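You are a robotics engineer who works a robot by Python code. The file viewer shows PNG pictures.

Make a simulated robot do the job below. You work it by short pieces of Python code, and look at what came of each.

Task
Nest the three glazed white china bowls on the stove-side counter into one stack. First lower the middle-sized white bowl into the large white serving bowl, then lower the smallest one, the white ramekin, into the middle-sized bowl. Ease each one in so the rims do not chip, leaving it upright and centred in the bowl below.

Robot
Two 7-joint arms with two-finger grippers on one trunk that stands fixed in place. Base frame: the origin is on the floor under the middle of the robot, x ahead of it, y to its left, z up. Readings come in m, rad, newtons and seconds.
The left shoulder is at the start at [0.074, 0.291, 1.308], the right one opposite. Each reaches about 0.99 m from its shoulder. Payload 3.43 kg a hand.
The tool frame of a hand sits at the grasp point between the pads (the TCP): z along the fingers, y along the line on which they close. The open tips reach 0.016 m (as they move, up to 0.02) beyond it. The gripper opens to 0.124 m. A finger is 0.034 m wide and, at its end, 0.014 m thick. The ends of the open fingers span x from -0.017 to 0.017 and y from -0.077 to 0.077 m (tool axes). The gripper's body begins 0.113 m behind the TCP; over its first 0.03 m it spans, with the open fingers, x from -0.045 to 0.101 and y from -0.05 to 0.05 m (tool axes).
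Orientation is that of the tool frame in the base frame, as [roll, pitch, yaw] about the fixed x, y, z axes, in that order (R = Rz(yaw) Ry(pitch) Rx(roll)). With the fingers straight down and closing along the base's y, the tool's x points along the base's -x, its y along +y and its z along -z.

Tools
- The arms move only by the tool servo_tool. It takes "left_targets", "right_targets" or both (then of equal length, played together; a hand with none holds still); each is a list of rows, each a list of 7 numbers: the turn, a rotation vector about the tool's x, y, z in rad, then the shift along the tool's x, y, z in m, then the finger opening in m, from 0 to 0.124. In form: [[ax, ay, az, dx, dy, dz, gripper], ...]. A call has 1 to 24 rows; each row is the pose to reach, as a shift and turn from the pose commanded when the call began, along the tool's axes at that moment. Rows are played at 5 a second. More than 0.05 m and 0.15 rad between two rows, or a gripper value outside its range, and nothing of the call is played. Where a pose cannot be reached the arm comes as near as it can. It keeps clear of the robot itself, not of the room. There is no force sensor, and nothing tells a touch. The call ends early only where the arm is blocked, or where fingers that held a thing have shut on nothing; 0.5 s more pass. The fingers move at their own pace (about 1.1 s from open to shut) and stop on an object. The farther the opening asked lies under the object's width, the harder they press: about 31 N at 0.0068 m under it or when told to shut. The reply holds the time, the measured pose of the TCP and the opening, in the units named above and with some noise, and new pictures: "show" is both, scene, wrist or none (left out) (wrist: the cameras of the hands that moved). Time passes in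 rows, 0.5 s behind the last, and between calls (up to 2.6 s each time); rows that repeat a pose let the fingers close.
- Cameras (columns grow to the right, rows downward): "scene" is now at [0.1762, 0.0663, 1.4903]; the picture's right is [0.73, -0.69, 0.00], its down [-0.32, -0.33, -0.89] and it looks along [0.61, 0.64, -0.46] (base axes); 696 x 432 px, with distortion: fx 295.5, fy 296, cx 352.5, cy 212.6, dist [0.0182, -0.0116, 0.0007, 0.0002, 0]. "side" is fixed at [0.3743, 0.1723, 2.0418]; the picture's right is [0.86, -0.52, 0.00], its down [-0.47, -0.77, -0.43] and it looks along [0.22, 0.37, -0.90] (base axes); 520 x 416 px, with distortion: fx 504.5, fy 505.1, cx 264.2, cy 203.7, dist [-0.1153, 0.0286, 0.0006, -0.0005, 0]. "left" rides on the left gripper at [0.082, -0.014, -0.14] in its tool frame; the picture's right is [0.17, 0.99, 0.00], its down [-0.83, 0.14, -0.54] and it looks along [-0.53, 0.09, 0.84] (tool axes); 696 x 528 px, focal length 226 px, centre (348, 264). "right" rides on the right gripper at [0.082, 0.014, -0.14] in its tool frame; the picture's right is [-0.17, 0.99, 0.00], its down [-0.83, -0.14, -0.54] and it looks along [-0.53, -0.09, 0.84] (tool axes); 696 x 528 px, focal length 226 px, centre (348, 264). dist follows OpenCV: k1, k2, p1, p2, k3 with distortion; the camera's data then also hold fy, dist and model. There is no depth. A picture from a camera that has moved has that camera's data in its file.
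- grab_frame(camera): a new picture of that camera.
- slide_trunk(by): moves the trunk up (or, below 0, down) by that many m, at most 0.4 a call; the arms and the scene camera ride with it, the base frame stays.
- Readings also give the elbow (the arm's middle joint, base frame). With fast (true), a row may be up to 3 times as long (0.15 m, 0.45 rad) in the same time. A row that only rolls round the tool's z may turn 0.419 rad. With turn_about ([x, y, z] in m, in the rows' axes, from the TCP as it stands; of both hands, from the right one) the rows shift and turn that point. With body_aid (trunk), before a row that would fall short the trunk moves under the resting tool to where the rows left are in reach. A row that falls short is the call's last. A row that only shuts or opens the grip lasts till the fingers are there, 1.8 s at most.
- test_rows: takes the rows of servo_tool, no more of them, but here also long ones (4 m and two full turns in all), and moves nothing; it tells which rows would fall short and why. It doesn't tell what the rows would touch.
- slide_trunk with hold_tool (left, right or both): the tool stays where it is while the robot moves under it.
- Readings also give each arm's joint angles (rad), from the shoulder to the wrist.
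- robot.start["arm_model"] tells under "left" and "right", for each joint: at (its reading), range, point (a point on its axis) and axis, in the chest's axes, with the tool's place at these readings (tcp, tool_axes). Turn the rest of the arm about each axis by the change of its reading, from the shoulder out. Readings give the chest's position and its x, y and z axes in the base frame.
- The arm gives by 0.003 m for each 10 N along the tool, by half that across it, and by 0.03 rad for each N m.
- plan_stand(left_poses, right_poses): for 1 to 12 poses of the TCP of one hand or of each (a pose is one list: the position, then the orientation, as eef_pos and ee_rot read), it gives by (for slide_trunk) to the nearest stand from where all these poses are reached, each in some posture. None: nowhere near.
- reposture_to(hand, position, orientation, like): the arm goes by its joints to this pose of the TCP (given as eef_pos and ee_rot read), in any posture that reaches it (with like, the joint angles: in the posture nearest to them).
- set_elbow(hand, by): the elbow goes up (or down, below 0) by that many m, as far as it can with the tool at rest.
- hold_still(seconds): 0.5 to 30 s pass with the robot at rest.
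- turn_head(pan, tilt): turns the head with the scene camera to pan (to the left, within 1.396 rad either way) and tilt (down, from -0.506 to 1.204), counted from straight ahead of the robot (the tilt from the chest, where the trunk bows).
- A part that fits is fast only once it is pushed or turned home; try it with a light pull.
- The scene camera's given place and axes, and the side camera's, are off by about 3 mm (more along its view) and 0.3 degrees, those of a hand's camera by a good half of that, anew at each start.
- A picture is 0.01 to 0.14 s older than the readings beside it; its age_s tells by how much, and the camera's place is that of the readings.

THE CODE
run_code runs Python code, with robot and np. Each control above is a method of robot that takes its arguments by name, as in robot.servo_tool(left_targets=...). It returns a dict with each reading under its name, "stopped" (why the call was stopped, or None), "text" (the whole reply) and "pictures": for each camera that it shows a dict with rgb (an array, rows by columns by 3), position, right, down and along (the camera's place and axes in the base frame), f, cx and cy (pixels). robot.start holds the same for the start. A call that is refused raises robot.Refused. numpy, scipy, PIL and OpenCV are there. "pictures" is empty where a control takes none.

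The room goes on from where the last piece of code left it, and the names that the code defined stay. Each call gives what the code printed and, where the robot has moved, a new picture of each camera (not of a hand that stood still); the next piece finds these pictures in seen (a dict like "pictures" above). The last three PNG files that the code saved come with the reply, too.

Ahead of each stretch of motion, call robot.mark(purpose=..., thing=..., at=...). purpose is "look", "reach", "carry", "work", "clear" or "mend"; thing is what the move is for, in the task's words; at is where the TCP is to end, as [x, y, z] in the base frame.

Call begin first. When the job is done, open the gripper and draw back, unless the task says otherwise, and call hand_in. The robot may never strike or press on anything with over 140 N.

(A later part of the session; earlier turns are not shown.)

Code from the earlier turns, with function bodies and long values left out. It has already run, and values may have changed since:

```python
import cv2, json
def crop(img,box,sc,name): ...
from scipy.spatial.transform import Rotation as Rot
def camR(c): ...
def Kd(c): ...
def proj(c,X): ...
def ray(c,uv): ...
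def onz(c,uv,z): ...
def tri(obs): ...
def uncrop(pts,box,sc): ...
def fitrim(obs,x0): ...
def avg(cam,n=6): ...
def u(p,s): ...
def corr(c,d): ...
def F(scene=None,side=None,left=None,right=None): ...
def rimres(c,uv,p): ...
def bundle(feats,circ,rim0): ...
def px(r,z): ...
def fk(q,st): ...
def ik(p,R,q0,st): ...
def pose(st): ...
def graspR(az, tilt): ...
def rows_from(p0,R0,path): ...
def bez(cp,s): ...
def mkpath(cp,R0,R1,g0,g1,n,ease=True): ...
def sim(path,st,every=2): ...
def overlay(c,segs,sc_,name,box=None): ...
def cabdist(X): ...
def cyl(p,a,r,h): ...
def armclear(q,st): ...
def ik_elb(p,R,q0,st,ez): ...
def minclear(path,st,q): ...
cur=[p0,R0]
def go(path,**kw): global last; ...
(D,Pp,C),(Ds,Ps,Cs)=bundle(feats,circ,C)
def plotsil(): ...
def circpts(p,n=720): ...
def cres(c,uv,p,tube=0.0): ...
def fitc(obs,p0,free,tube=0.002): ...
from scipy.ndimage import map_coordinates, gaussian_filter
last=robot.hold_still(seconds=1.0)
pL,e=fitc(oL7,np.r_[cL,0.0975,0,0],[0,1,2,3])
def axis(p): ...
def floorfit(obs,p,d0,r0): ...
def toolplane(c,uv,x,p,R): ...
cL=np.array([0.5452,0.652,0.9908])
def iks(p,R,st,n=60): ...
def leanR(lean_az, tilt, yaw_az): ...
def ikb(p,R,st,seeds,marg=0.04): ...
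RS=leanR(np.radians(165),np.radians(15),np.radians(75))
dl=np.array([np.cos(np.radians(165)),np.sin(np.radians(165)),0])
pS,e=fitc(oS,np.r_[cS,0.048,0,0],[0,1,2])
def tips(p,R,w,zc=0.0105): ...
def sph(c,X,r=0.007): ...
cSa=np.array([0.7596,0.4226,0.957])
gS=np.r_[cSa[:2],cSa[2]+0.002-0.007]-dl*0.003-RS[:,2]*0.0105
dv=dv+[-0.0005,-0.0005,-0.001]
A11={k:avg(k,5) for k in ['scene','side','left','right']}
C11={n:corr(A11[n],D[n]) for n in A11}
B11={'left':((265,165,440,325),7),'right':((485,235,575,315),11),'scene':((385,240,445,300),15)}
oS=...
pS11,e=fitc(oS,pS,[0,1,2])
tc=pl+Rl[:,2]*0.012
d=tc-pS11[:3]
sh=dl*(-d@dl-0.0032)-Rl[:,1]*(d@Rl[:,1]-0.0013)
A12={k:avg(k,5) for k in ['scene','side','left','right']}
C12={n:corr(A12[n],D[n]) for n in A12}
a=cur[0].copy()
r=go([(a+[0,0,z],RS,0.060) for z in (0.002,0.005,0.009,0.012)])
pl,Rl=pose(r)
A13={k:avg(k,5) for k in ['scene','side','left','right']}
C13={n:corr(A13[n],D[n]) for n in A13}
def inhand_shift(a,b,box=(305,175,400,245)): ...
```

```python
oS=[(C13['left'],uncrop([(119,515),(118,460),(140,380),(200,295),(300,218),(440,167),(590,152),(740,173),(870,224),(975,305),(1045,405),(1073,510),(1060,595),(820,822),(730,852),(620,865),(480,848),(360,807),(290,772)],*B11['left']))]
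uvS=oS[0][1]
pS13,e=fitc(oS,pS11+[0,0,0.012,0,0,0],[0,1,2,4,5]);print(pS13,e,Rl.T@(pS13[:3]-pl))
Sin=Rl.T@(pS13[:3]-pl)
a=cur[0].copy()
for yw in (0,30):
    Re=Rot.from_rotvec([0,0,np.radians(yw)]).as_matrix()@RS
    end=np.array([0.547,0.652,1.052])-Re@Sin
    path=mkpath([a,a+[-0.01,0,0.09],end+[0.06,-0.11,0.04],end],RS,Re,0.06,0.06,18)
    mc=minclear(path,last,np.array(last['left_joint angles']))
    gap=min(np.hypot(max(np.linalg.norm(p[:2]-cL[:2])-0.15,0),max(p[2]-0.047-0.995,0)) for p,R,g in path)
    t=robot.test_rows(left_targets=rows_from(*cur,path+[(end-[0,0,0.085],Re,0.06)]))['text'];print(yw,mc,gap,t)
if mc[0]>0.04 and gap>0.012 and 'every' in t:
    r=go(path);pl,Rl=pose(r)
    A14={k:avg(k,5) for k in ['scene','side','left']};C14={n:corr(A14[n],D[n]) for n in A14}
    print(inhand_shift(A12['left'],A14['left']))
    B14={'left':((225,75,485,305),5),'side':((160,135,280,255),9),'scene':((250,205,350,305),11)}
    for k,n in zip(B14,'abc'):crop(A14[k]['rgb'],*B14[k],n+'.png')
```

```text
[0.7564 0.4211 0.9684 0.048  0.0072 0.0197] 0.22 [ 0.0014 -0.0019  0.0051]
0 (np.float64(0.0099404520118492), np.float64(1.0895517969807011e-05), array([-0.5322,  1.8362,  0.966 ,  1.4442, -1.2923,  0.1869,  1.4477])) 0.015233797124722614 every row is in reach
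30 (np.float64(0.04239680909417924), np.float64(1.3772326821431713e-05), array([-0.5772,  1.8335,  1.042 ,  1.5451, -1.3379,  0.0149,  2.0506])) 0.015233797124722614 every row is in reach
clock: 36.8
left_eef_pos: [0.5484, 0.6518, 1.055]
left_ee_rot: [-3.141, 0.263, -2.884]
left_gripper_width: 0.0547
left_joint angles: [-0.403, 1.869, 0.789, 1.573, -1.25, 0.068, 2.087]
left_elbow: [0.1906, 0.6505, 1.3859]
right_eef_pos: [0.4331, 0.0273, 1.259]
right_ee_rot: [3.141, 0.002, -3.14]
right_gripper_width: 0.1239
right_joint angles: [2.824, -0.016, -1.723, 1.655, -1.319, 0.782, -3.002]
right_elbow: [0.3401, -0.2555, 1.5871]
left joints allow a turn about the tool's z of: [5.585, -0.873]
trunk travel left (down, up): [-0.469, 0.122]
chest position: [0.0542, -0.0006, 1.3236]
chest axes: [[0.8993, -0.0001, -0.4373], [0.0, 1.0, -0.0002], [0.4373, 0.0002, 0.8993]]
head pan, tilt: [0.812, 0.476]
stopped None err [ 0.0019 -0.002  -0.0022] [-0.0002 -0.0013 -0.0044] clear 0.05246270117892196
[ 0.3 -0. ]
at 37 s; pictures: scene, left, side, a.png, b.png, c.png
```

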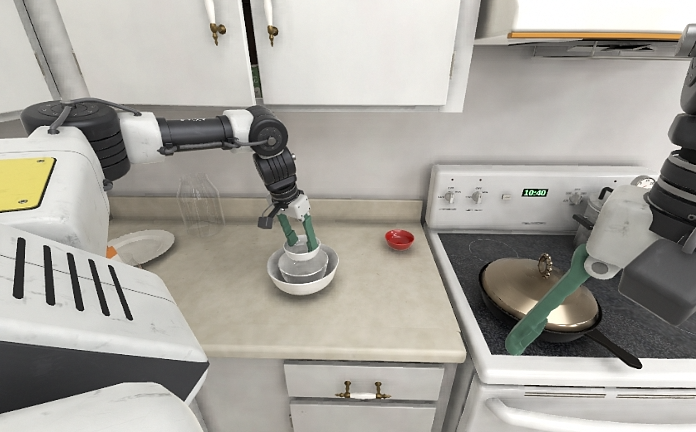

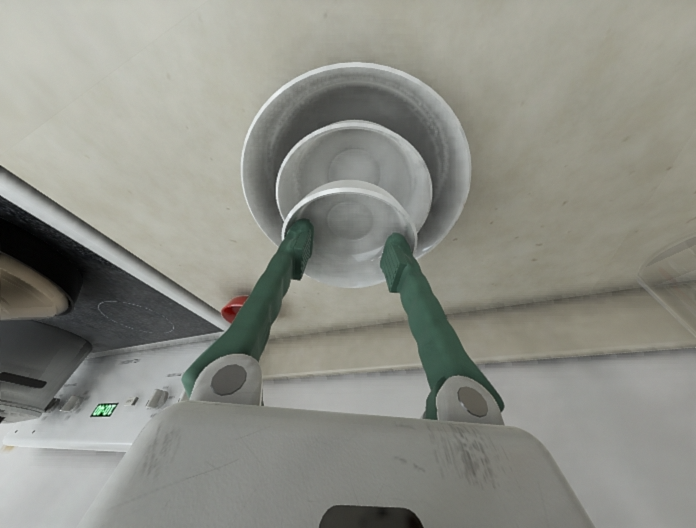

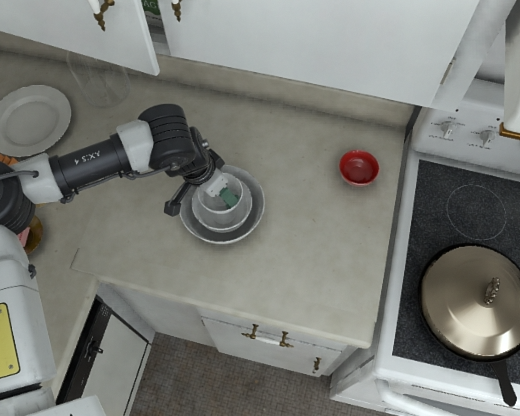

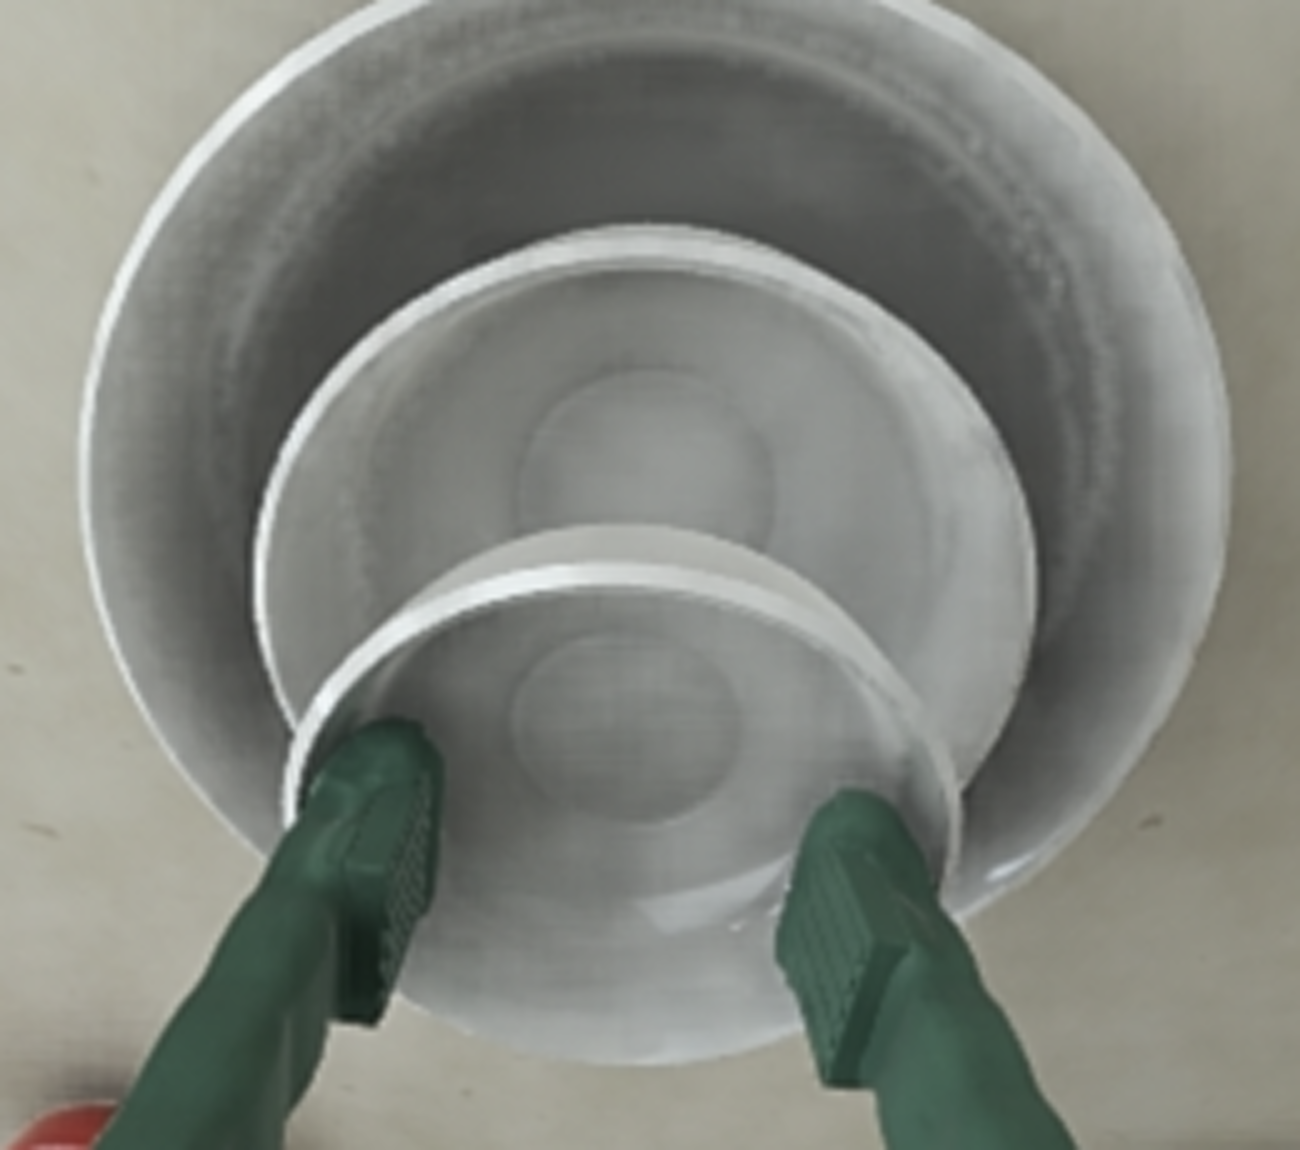

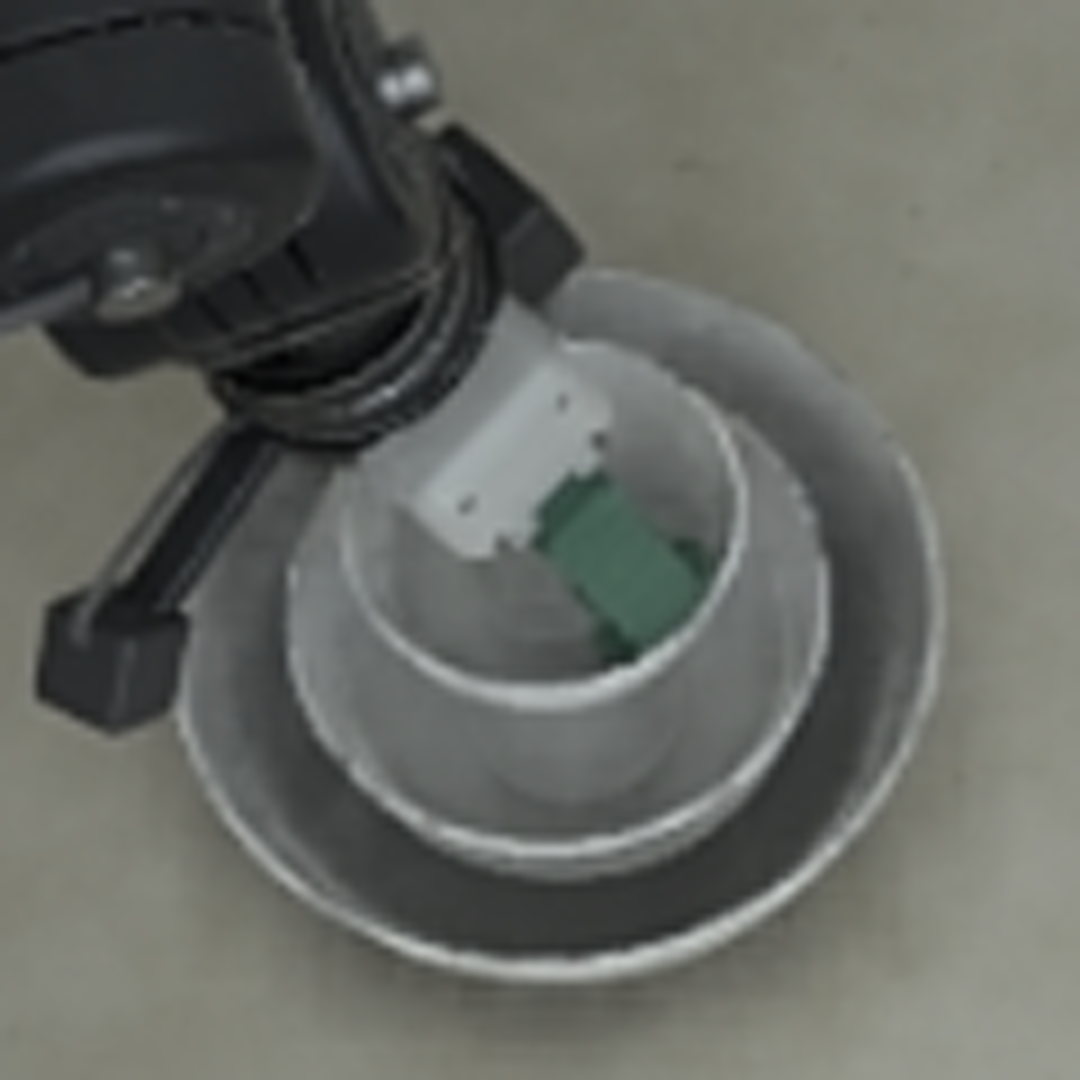

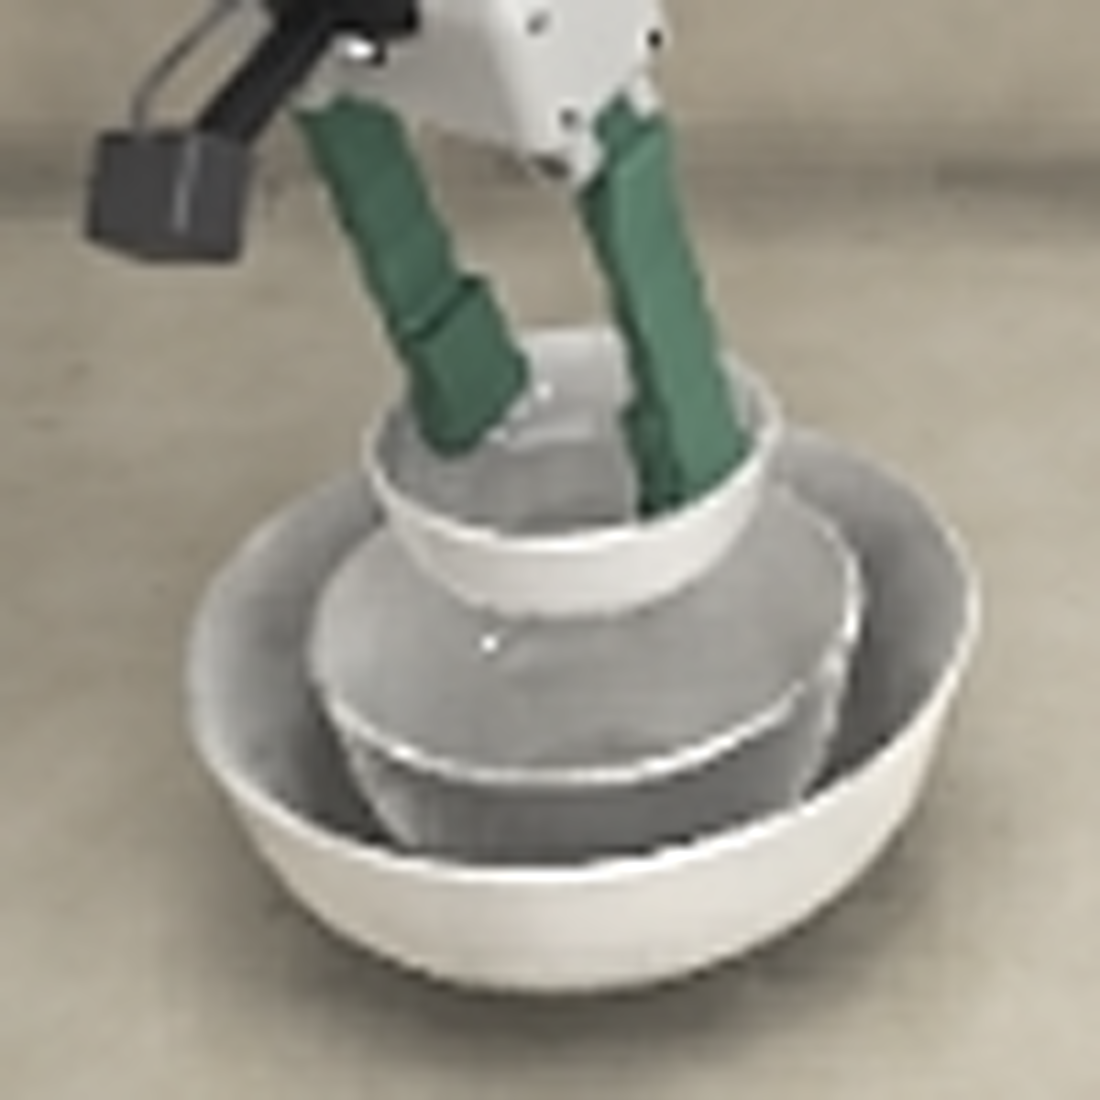

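```python
def O(Cx,Bx,**kw): return [(Cx[k],uncrop(v,*Bx[k])) for k,v in kw.items()]
oS=O(C14,B14,left=[(283,820),(290,750),(330,675),(400,612),(500,573),(620,560),(740,577),(840,622),(915,692),(955,770),(960,860),(790,1035),(700,1059),(620,1064),(510,1046),(410,1003)],
side=[(580,338),(660,362),(725,425),(749,510),(722,605),(650,677),(545,706),(440,685),(370,625),(338,530)],
scene=[(385,412),(360,455),(400,512),(480,544),(560,551),(660,535),(745,490),(784,425),(745,368),(580,328)])
oM=O(C14,B14,left=[(292,725),(260,645),(255,550),(290,435),(380,330),(510,257),(650,233),(790,258),(910,335),(995,440),(1035,560),(1028,670),(975,775),(965,788)],
side=[(740,418),(800,490),(831,590),(805,715),(720,810),(560,858),(420,825),(320,735),(286,620),(310,520)],
scene=[(365,548),(320,610),(308,660),(345,730),(430,773),(540,786),(680,765),(790,712),(855,640),(858,570),(810,505)])
oL=O(C14,B14,left=[(260,860),(170,765),(100,625),(78,460),(105,290),(180,155),(300,40),(1010,65),(1120,175),(1200,320),(1231,470),(1205,640),(1120,790),(990,905)],
side=[(610,268),(750,312),(870,420),(935,545),(940,670),(885,810),(760,925),(560,984),(380,950),(250,860),(178,730)],
scene=[(330,485),(240,555),(188,665),(215,770),(320,848),(500,884),(700,862),(870,780),(960,680),(980,600),(940,510),(840,440)])
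for sl in (slice(0,1),slice(1,3),slice(0,3)):
    s_,e1=fitc(oS[sl],np.r_[pl+Rl@Sin,0.048,0,0],[0,1,2,4,5]);m,e2=fitc(oM[sl],[0.547,0.652,0.992,0.068,0,0],[0,1,2]);l,e3=fitc(oL[sl],pL,[0,1,2])
    print(s_,m[:3],l[:3],e1,e2,e3,'S-M',s_[:3]-m[:3],'M-L',m[:3]-l[:3])
    if sl.stop==1:
        print(floorfit(O(C14,B14,left=[(514,495),(540,420),(600,378),(650,368),(720,390),(765,445),(775,505)]),m,0.062,0.03),floorfit(O(C14,B14,left=[(510,725),(535,665),(620,633),(700,655),(741,728),(710,795),(630,826),(545,797)]),s_,0.033,0.02))
print(fitc(oS,s_,[0,1,2,3]),fitc(oM,m,[0,1,2,3]))
```

```text
[ 0.5458  0.6488  1.0478  0.048  -0.0099  0.0232] [0.547  0.6509 0.9927] [0.546  0.65   0.9914] 0.16 0.47 0.75 S-M [-0.0012 -0.0021  0.0551] M-L [0.001  0.0009 0.0014]
(array([0.0639, 0.029 ]), np.float64(0.6372090143198326)) (array([0.0309, 0.0198]), np.float64(0.487628759019346))
[0.5464 0.6498 1.0457 0.048  0.0084 0.0084] [0.5473 0.6523 0.9899] [0.5447 0.6493 0.9898] 0.34 0.27 0.38 S-M [-0.0008 -0.0025  0.0558] M-L [0.0026 0.003  0.0001]
[ 0.5461  0.6489  1.0473  0.048  -0.0048  0.0177] [0.547  0.6509 0.9923] [0.5457 0.6498 0.9907] 0.34 0.42 0.67 S-M [-0.0009 -0.002   0.0549] M-L [0.0013 0.0011 0.0016]
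(array([ 0.5469,  0.6492,  1.0464,  0.0484, -0.0048,  0.0177]), np.float64(0.33)) (array([0.5472, 0.651 , 0.992 , 0.0682, 0.    , 0.    ]), np.float64(0.42))
at 37 s; pictures: none, as the robot has not moved
```

```python
pM14=m.copy();pl14=pl.copy()
a=cur[0].copy();dv=np.array([0.0016,0.0022,-0.0705])
fr=[0.08,0.22,0.40,0.58,0.73,0.85,0.94,1.0]
r=go([(a+np.r_[dv[:2]*min(1,f*2),dv[2]*f],cur[1],0.06) for f in fr]);pl,Rl=pose(r);print(pl-pl14)
A15={k:avg(k,5) for k in ['scene','side','left']};C15={n:corr(A15[n],D[n]) for n in A15}
print(inhand_shift(A12['left'],A15['left']))
B15={'left':((220,130,480,330),5),'side':((160,145,280,255),9),'scene':((255,215,350,305),11)}
for k,n in zip(B15,'abc'):crop(A15[k]['rgb'],*B15[k],n+'.png')
```

```text
clock: 39.0
left_eef_pos: [0.5496, 0.6541, 0.9845]
left_ee_rot: [-3.14, 0.26, -2.876]
left_gripper_width: 0.0551
left_joint angles: [-0.545, 1.88, 0.735, 1.557, -1.063, 0.038, 2.108]
left_elbow: [0.2011, 0.6512, 1.3676]
right_eef_pos: [0.4332, 0.0271, 1.2589]
right_ee_rot: [3.141, 0.002, -3.14]
right_gripper_width: 0.1239
right_joint angles: [2.824, -0.016, -1.723, 1.655, -1.319, 0.782, -3.002]
right_elbow: [0.3401, -0.2555, 1.5871]
left joints allow a turn about the tool's z of: [5.585, -0.873]
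trunk travel left (down, up): [-0.469, 0.122]
chest position: [0.0542, -0.0008, 1.3236]
chest axes: [[0.8993, 0.0, -0.4373], [0.0, 1.0, -0.0001], [0.4373, 0.0001, 0.8993]]
head pan, tilt: [0.812, 0.476]
stopped None err [ 0.0015 -0.0019 -0.0022] [-0.002   0.0013  0.0034] clear 0.06654745412135145
[ 0.0012  0.0023 -0.0705]
[1.1  0.05]
at 39 s; pictures: scene, left, side, a.png, b.png, c.png
```

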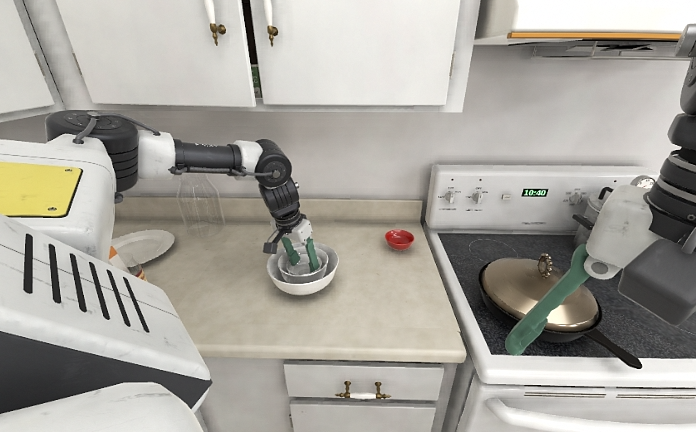

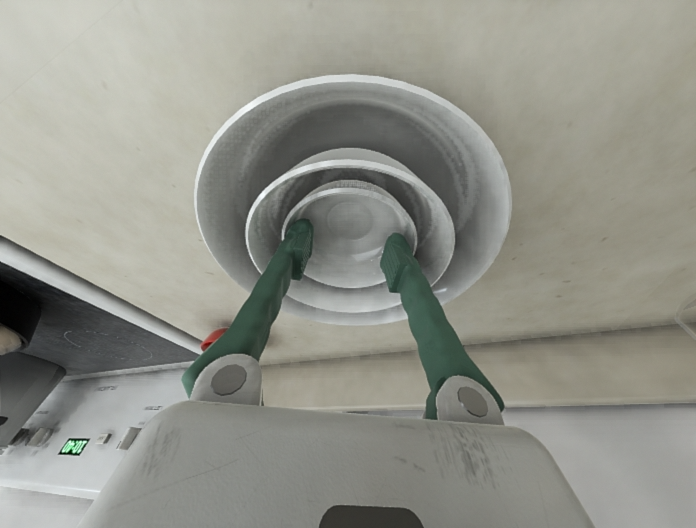

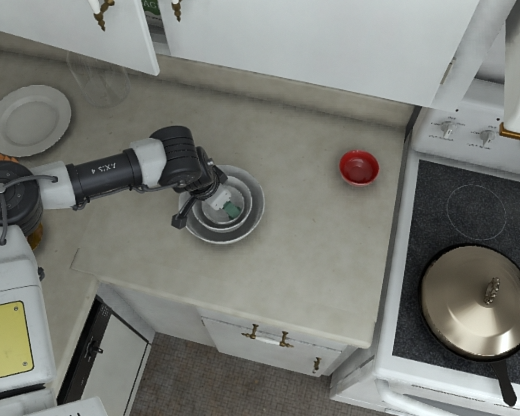

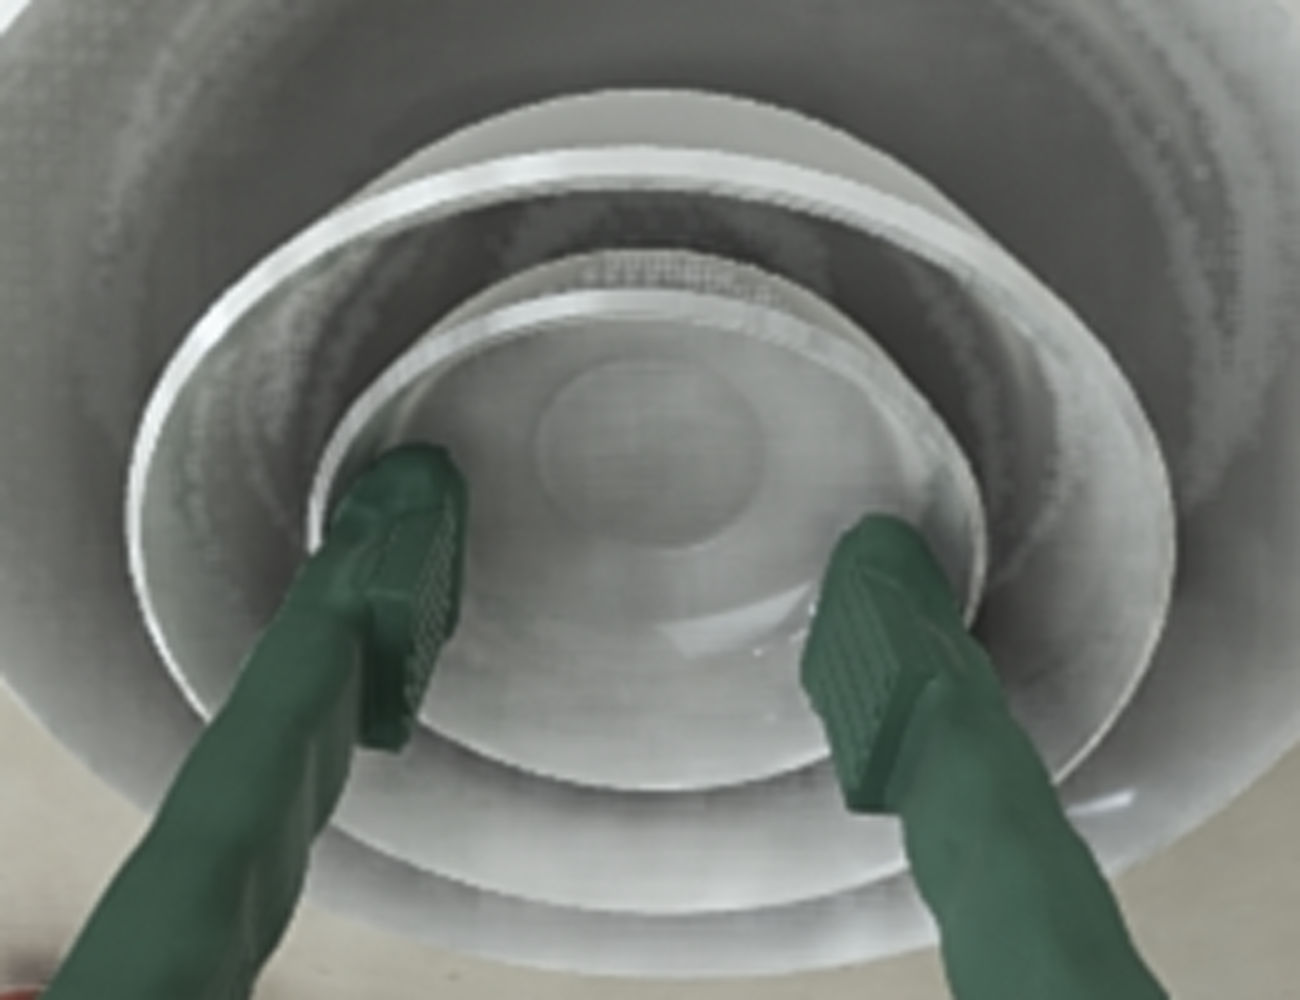

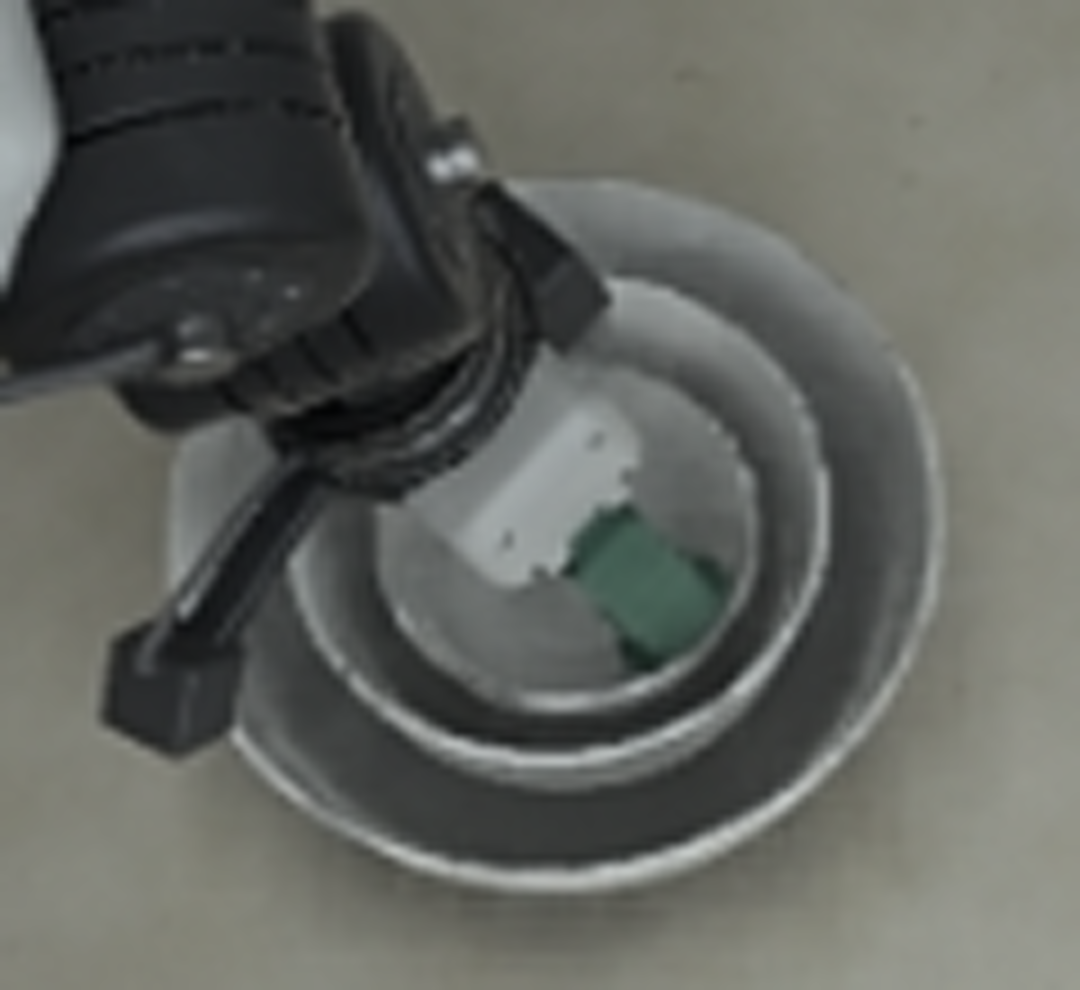

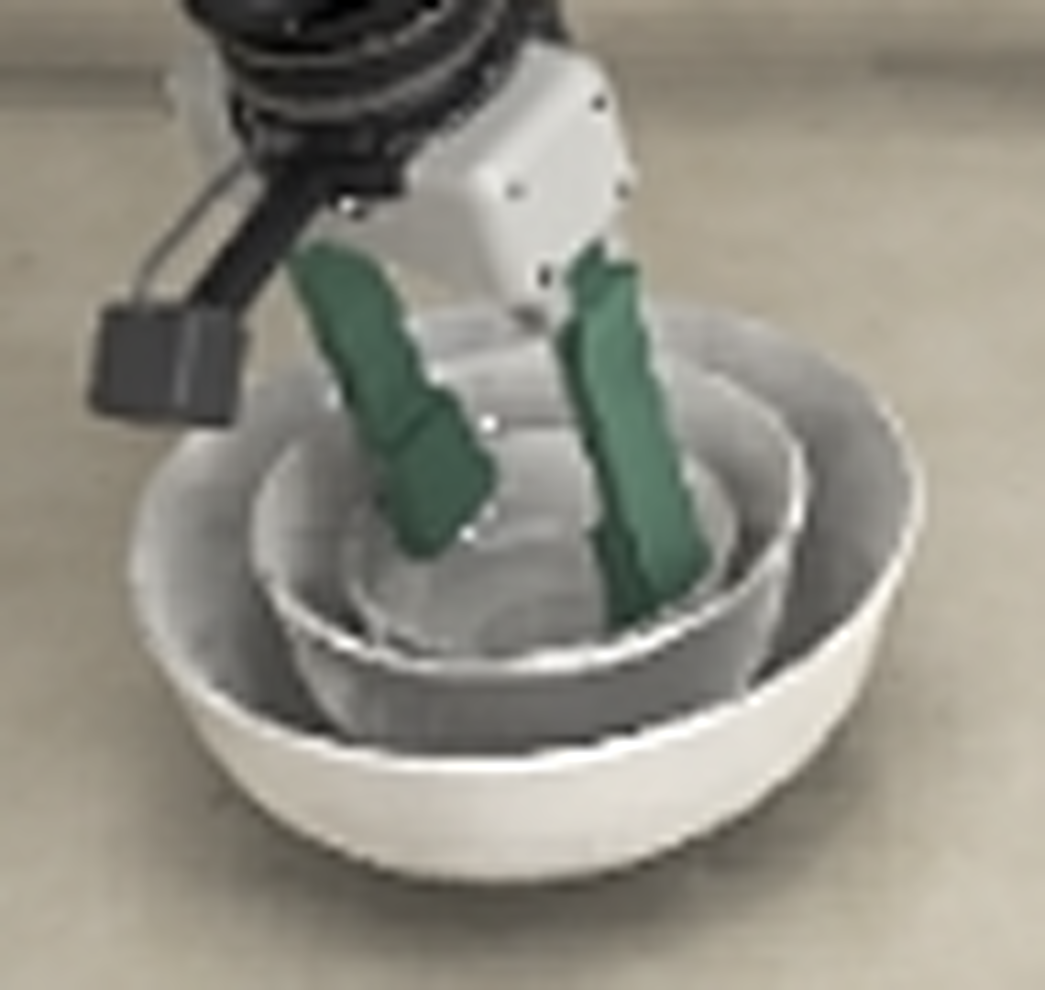

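```python
oS=O(C15,B15,left=[(308,540),(316,480),(355,402),(425,339),(525,301),(645,288),(765,305),(865,350),(940,420),(980,497),(984,585),(815,762),(725,785),(645,790),(535,772),(435,729)],
side=[(620,362),(700,405),(750,480),(755,570),(715,655),(640,700),(560,713),(470,690),(405,635),(376,550)])
oM=O(C15,B15,left=[(200,718),(148,630),(125,525),(145,410),(220,305),(340,212),(490,160),(640,146),(800,166),(950,222),(1070,312),(1145,420),(1176,530),(1160,630),(1110,725),(1065,778),(880,876),(770,904),(660,912),(540,899),(420,866),(335,825)],
side=[(630,277),(730,320),(800,400),(831,500),(805,625),(720,720),(560,768),(420,735),(320,645)])
for sl in (slice(0,1),slice(0,2)):
    s_,e1=fitc(oS[sl],np.r_[pl+Rl@Sin,0.048,0,0],[0,1,2,4,5]);m,e2=fitc(oM[sl],[0.547,0.652,0.992,0.068,0,0],[0,1,2])
    print(s_,m[:3],e1,e2,'S-M',s_[:3]-m[:3],'foot',s_[:3]-axis(s_)*0.04-m[:3])
d=s_[:3]-axis(s_)*0.04-m[:3]
if np.hypot(*d[:2])<0.004:
    a=cur[0].copy();pl15=pl.copy()
    zs=[0.002,0.004,0.006,0.0075,0.009,0.010]
    r=go([(a+np.r_[-d[:2]*min(1,z/0.004),-z],cur[1],0.06) for z in zs]);pl,Rl=pose(r);print(pl-pl15)
    A16={k:avg(k,5) for k in ['scene','side','left']};C16={n:corr(A16[n],D[n]) for n in A16}
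    print(inhand_shift(A15['left'],A16['left']))
    for k,n in zip(B15,'abc'):crop(A16[k]['rgb'],*B15[k],n+'.png')
```

```text
[ 0.5501  0.652   0.979   0.048  -0.0073  0.0244] [0.5485 0.6517 0.9927] 0.19 0.5 S-M [ 0.0016  0.0003 -0.0137] foot [ 0.0006  0.     -0.0536]
[ 0.5498  0.6519  0.9793  0.048  -0.0052  0.0283] [0.5485 0.6517 0.9927] 0.43 0.5 S-M [ 0.0014  0.0002 -0.0134] foot [ 0.0002  0.     -0.0534]
clock: 40.3
left_eef_pos: [0.5477, 0.6543, 0.9766]
left_ee_rot: [-3.14, 0.262, -2.876]
left_gripper_width: 0.0551
left_joint angles: [-0.56, 1.878, 0.73, 1.559, -1.04, 0.033, 2.108]
left_elbow: [0.2045, 0.6506, 1.3652]
right_eef_pos: [0.4333, 0.0269, 1.2589]
right_ee_rot: [3.141, 0.002, -3.14]
right_gripper_width: 0.1239
right_joint angles: [2.824, -0.016, -1.723, 1.655, -1.319, 0.782, -3.002]
right_elbow: [0.3401, -0.2555, 1.5871]
left joints allow a turn about the tool's z of: [5.585, -0.873]
trunk travel left (down, up): [-0.469, 0.122]
chest position: [0.0543, -0.0009, 1.3236]
chest axes: [[0.8993, 0.0, -0.4374], [0.0, 1.0, 0.0], [0.4374, 0.0, 0.8993]]
head pan, tilt: [0.812, 0.476]
stopped None err [-0.0002 -0.0017 -0.0001] [-0.0014 -0.0006  0.0034] clear 0.0723322902463612
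[-0.0019  0.0002 -0.0079]
[ 0.65 -0.05]
at 40 s; pictures: scene, left, side, a.png, b.png, c.png
```

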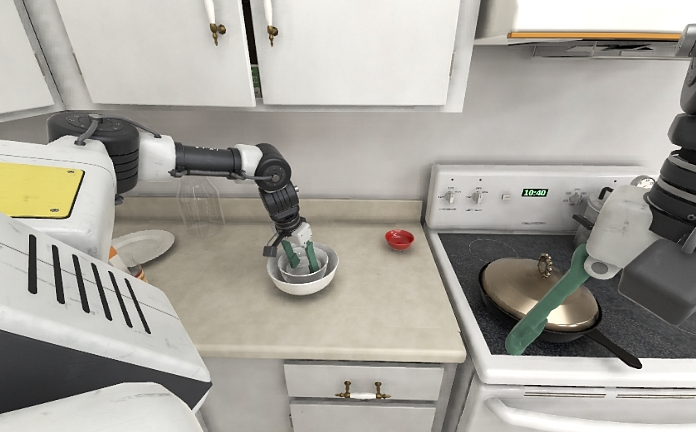

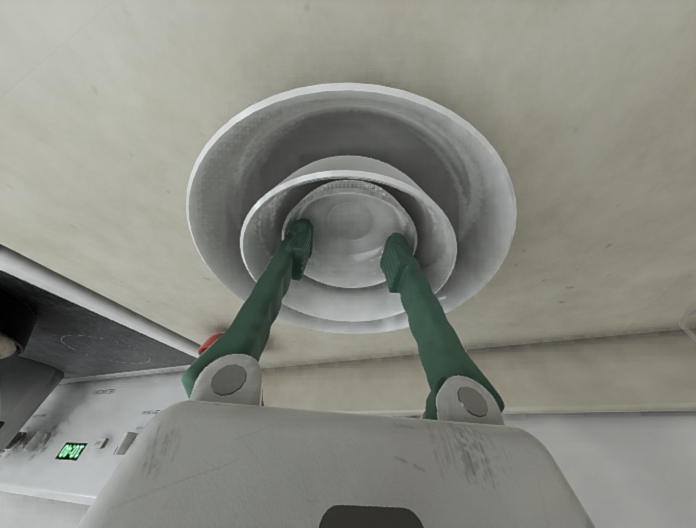

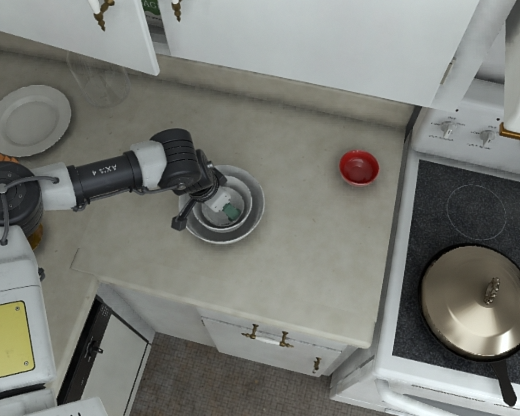

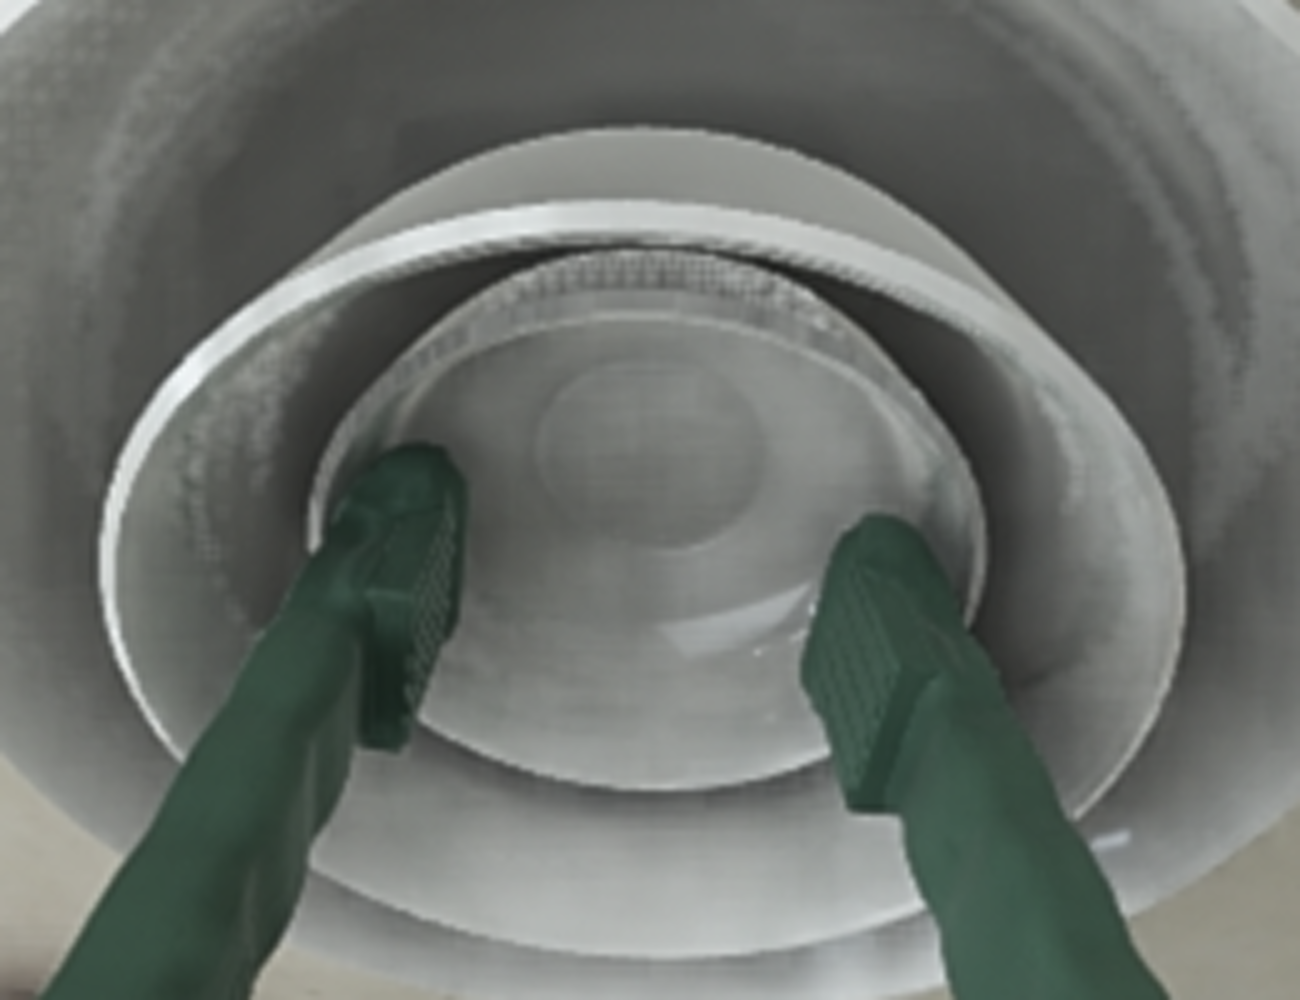

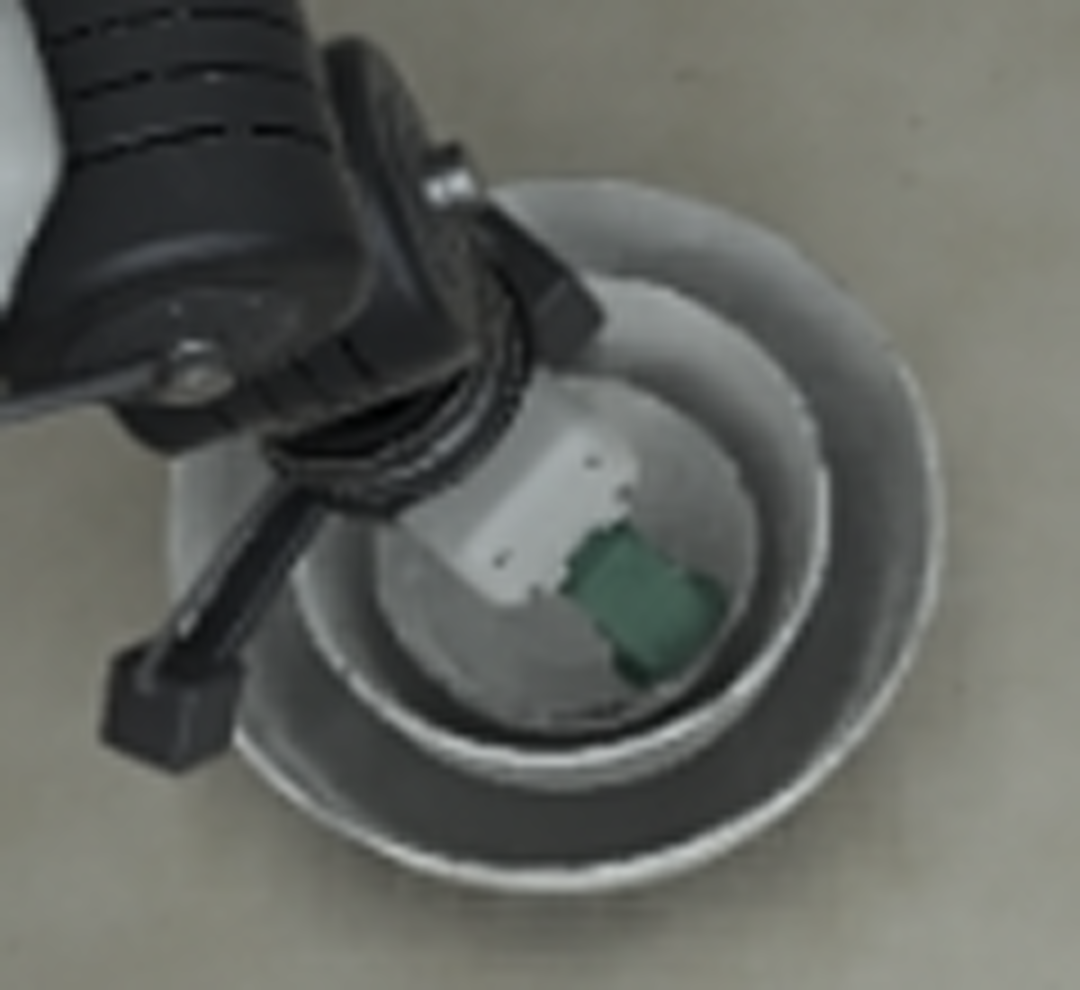

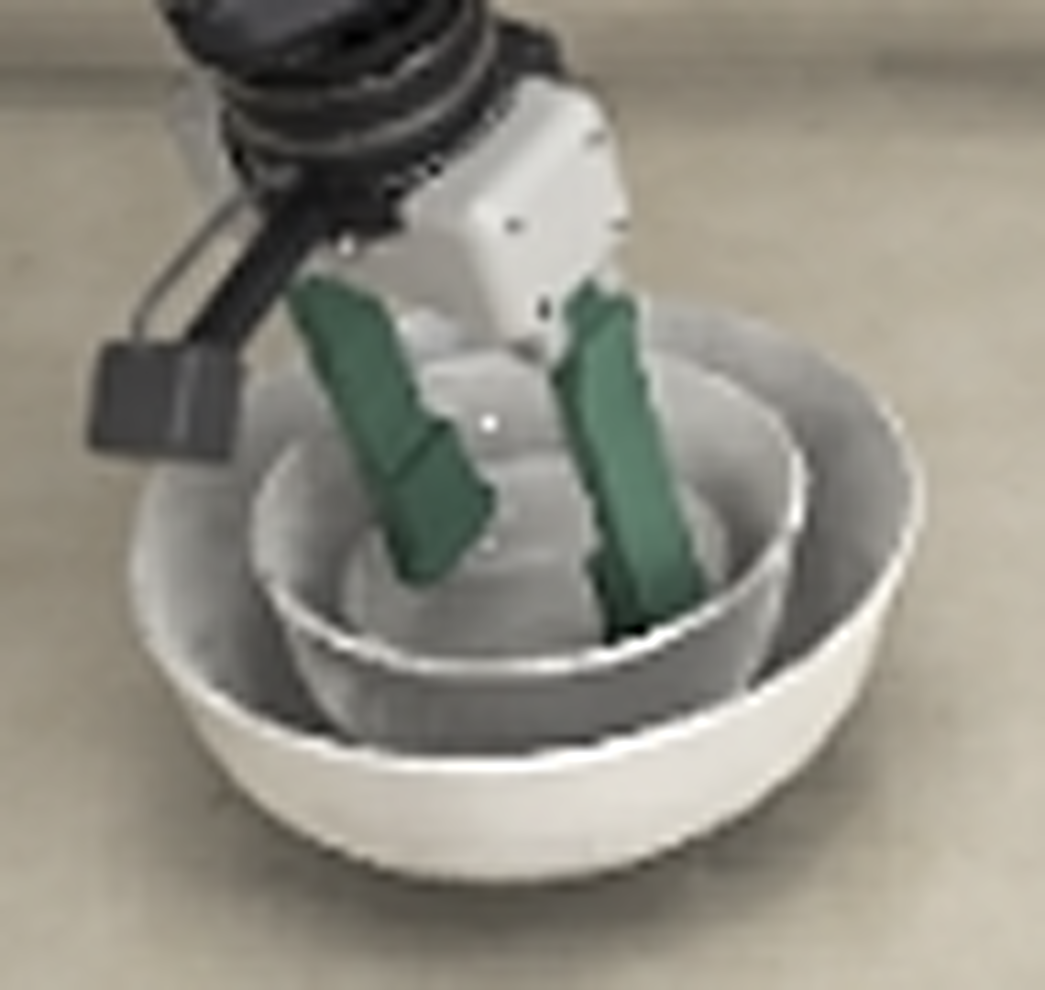

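```python
a=cur[0].copy();pl16=pl.copy()
r=go([(a+[0,0,-z],cur[1],0.06) for z in (0.0013,0.0025)]);pl,Rl=pose(r);print(pl-pl16)
A17={k:avg(k,5) for k in ['scene','side','left']}
def vshift(a,b,x0,x1,y0,y1):
    g=lambda c:cv2.GaussianBlur(cv2.cvtColor(c['rgb'],cv2.COLOR_RGB2GRAY).astype(np.float32),(0,0),0.8)
    pa=np.gradient(g(a)[:,x0:x1].mean(1));pb=np.gradient(g(b)[:,x0:x1].mean(1));ys=np.arange(y0,y1);ds=np.arange(-11,11,0.05)
    return ds[np.argmax([np.corrcoef(pa[ys],map_coordinates(pb,[ys+d],order=3))[0,1] for d in ds])].round(2)
print('L rim px shift: last 10 mm',vshift(A15['left'],A16['left'],342,358,66,84),' now',vshift(A16['left'],A17['left'],342,358,74,92),'S far rim',vshift(A16['left'],A17['left'],342,358,283,293))
crop(A17['left']['rgb'],*B15['left'],'a.png')
```

```text
clock: 40.9
left_eef_pos: [0.5472, 0.6538, 0.9764]
left_ee_rot: [3.139, 0.267, -2.875]
left_gripper_width: 0.0551
left_joint angles: [-0.56, 1.874, 0.728, 1.566, -1.037, 0.024, 2.112]
left_elbow: [0.2026, 0.6535, 1.3671]
right_eef_pos: [0.4325, 0.0277, 1.2583]
right_ee_rot: [3.141, 0.002, -3.14]
right_gripper_width: 0.1239
right_joint angles: [2.824, -0.016, -1.723, 1.655, -1.319, 0.782, -3.002]
right_elbow: [0.3401, -0.2555, 1.5871]
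left joints allow a turn about the tool's z of: [5.585, -0.873]
trunk travel left (down, up): [-0.469, 0.122]
chest position: [0.0536, -0.0013, 1.3237]
chest axes: [[0.8996, 0.0002, -0.4368], [0.0, 1.0, 0.0003], [0.4368, -0.0003, 0.8996]]
head pan, tilt: [0.812, 0.476]
stopped None err [-0.0007 -0.0022  0.0022] [ 0.0038 -0.0044  0.0055] clear 0.07429181732233058
[-0.0005 -0.0005 -0.0002]
L rim px shift: last 10 mm 8.5  now 2.95 S far rim 0.05
at 41 s; pictures: scene, side, a.png
```

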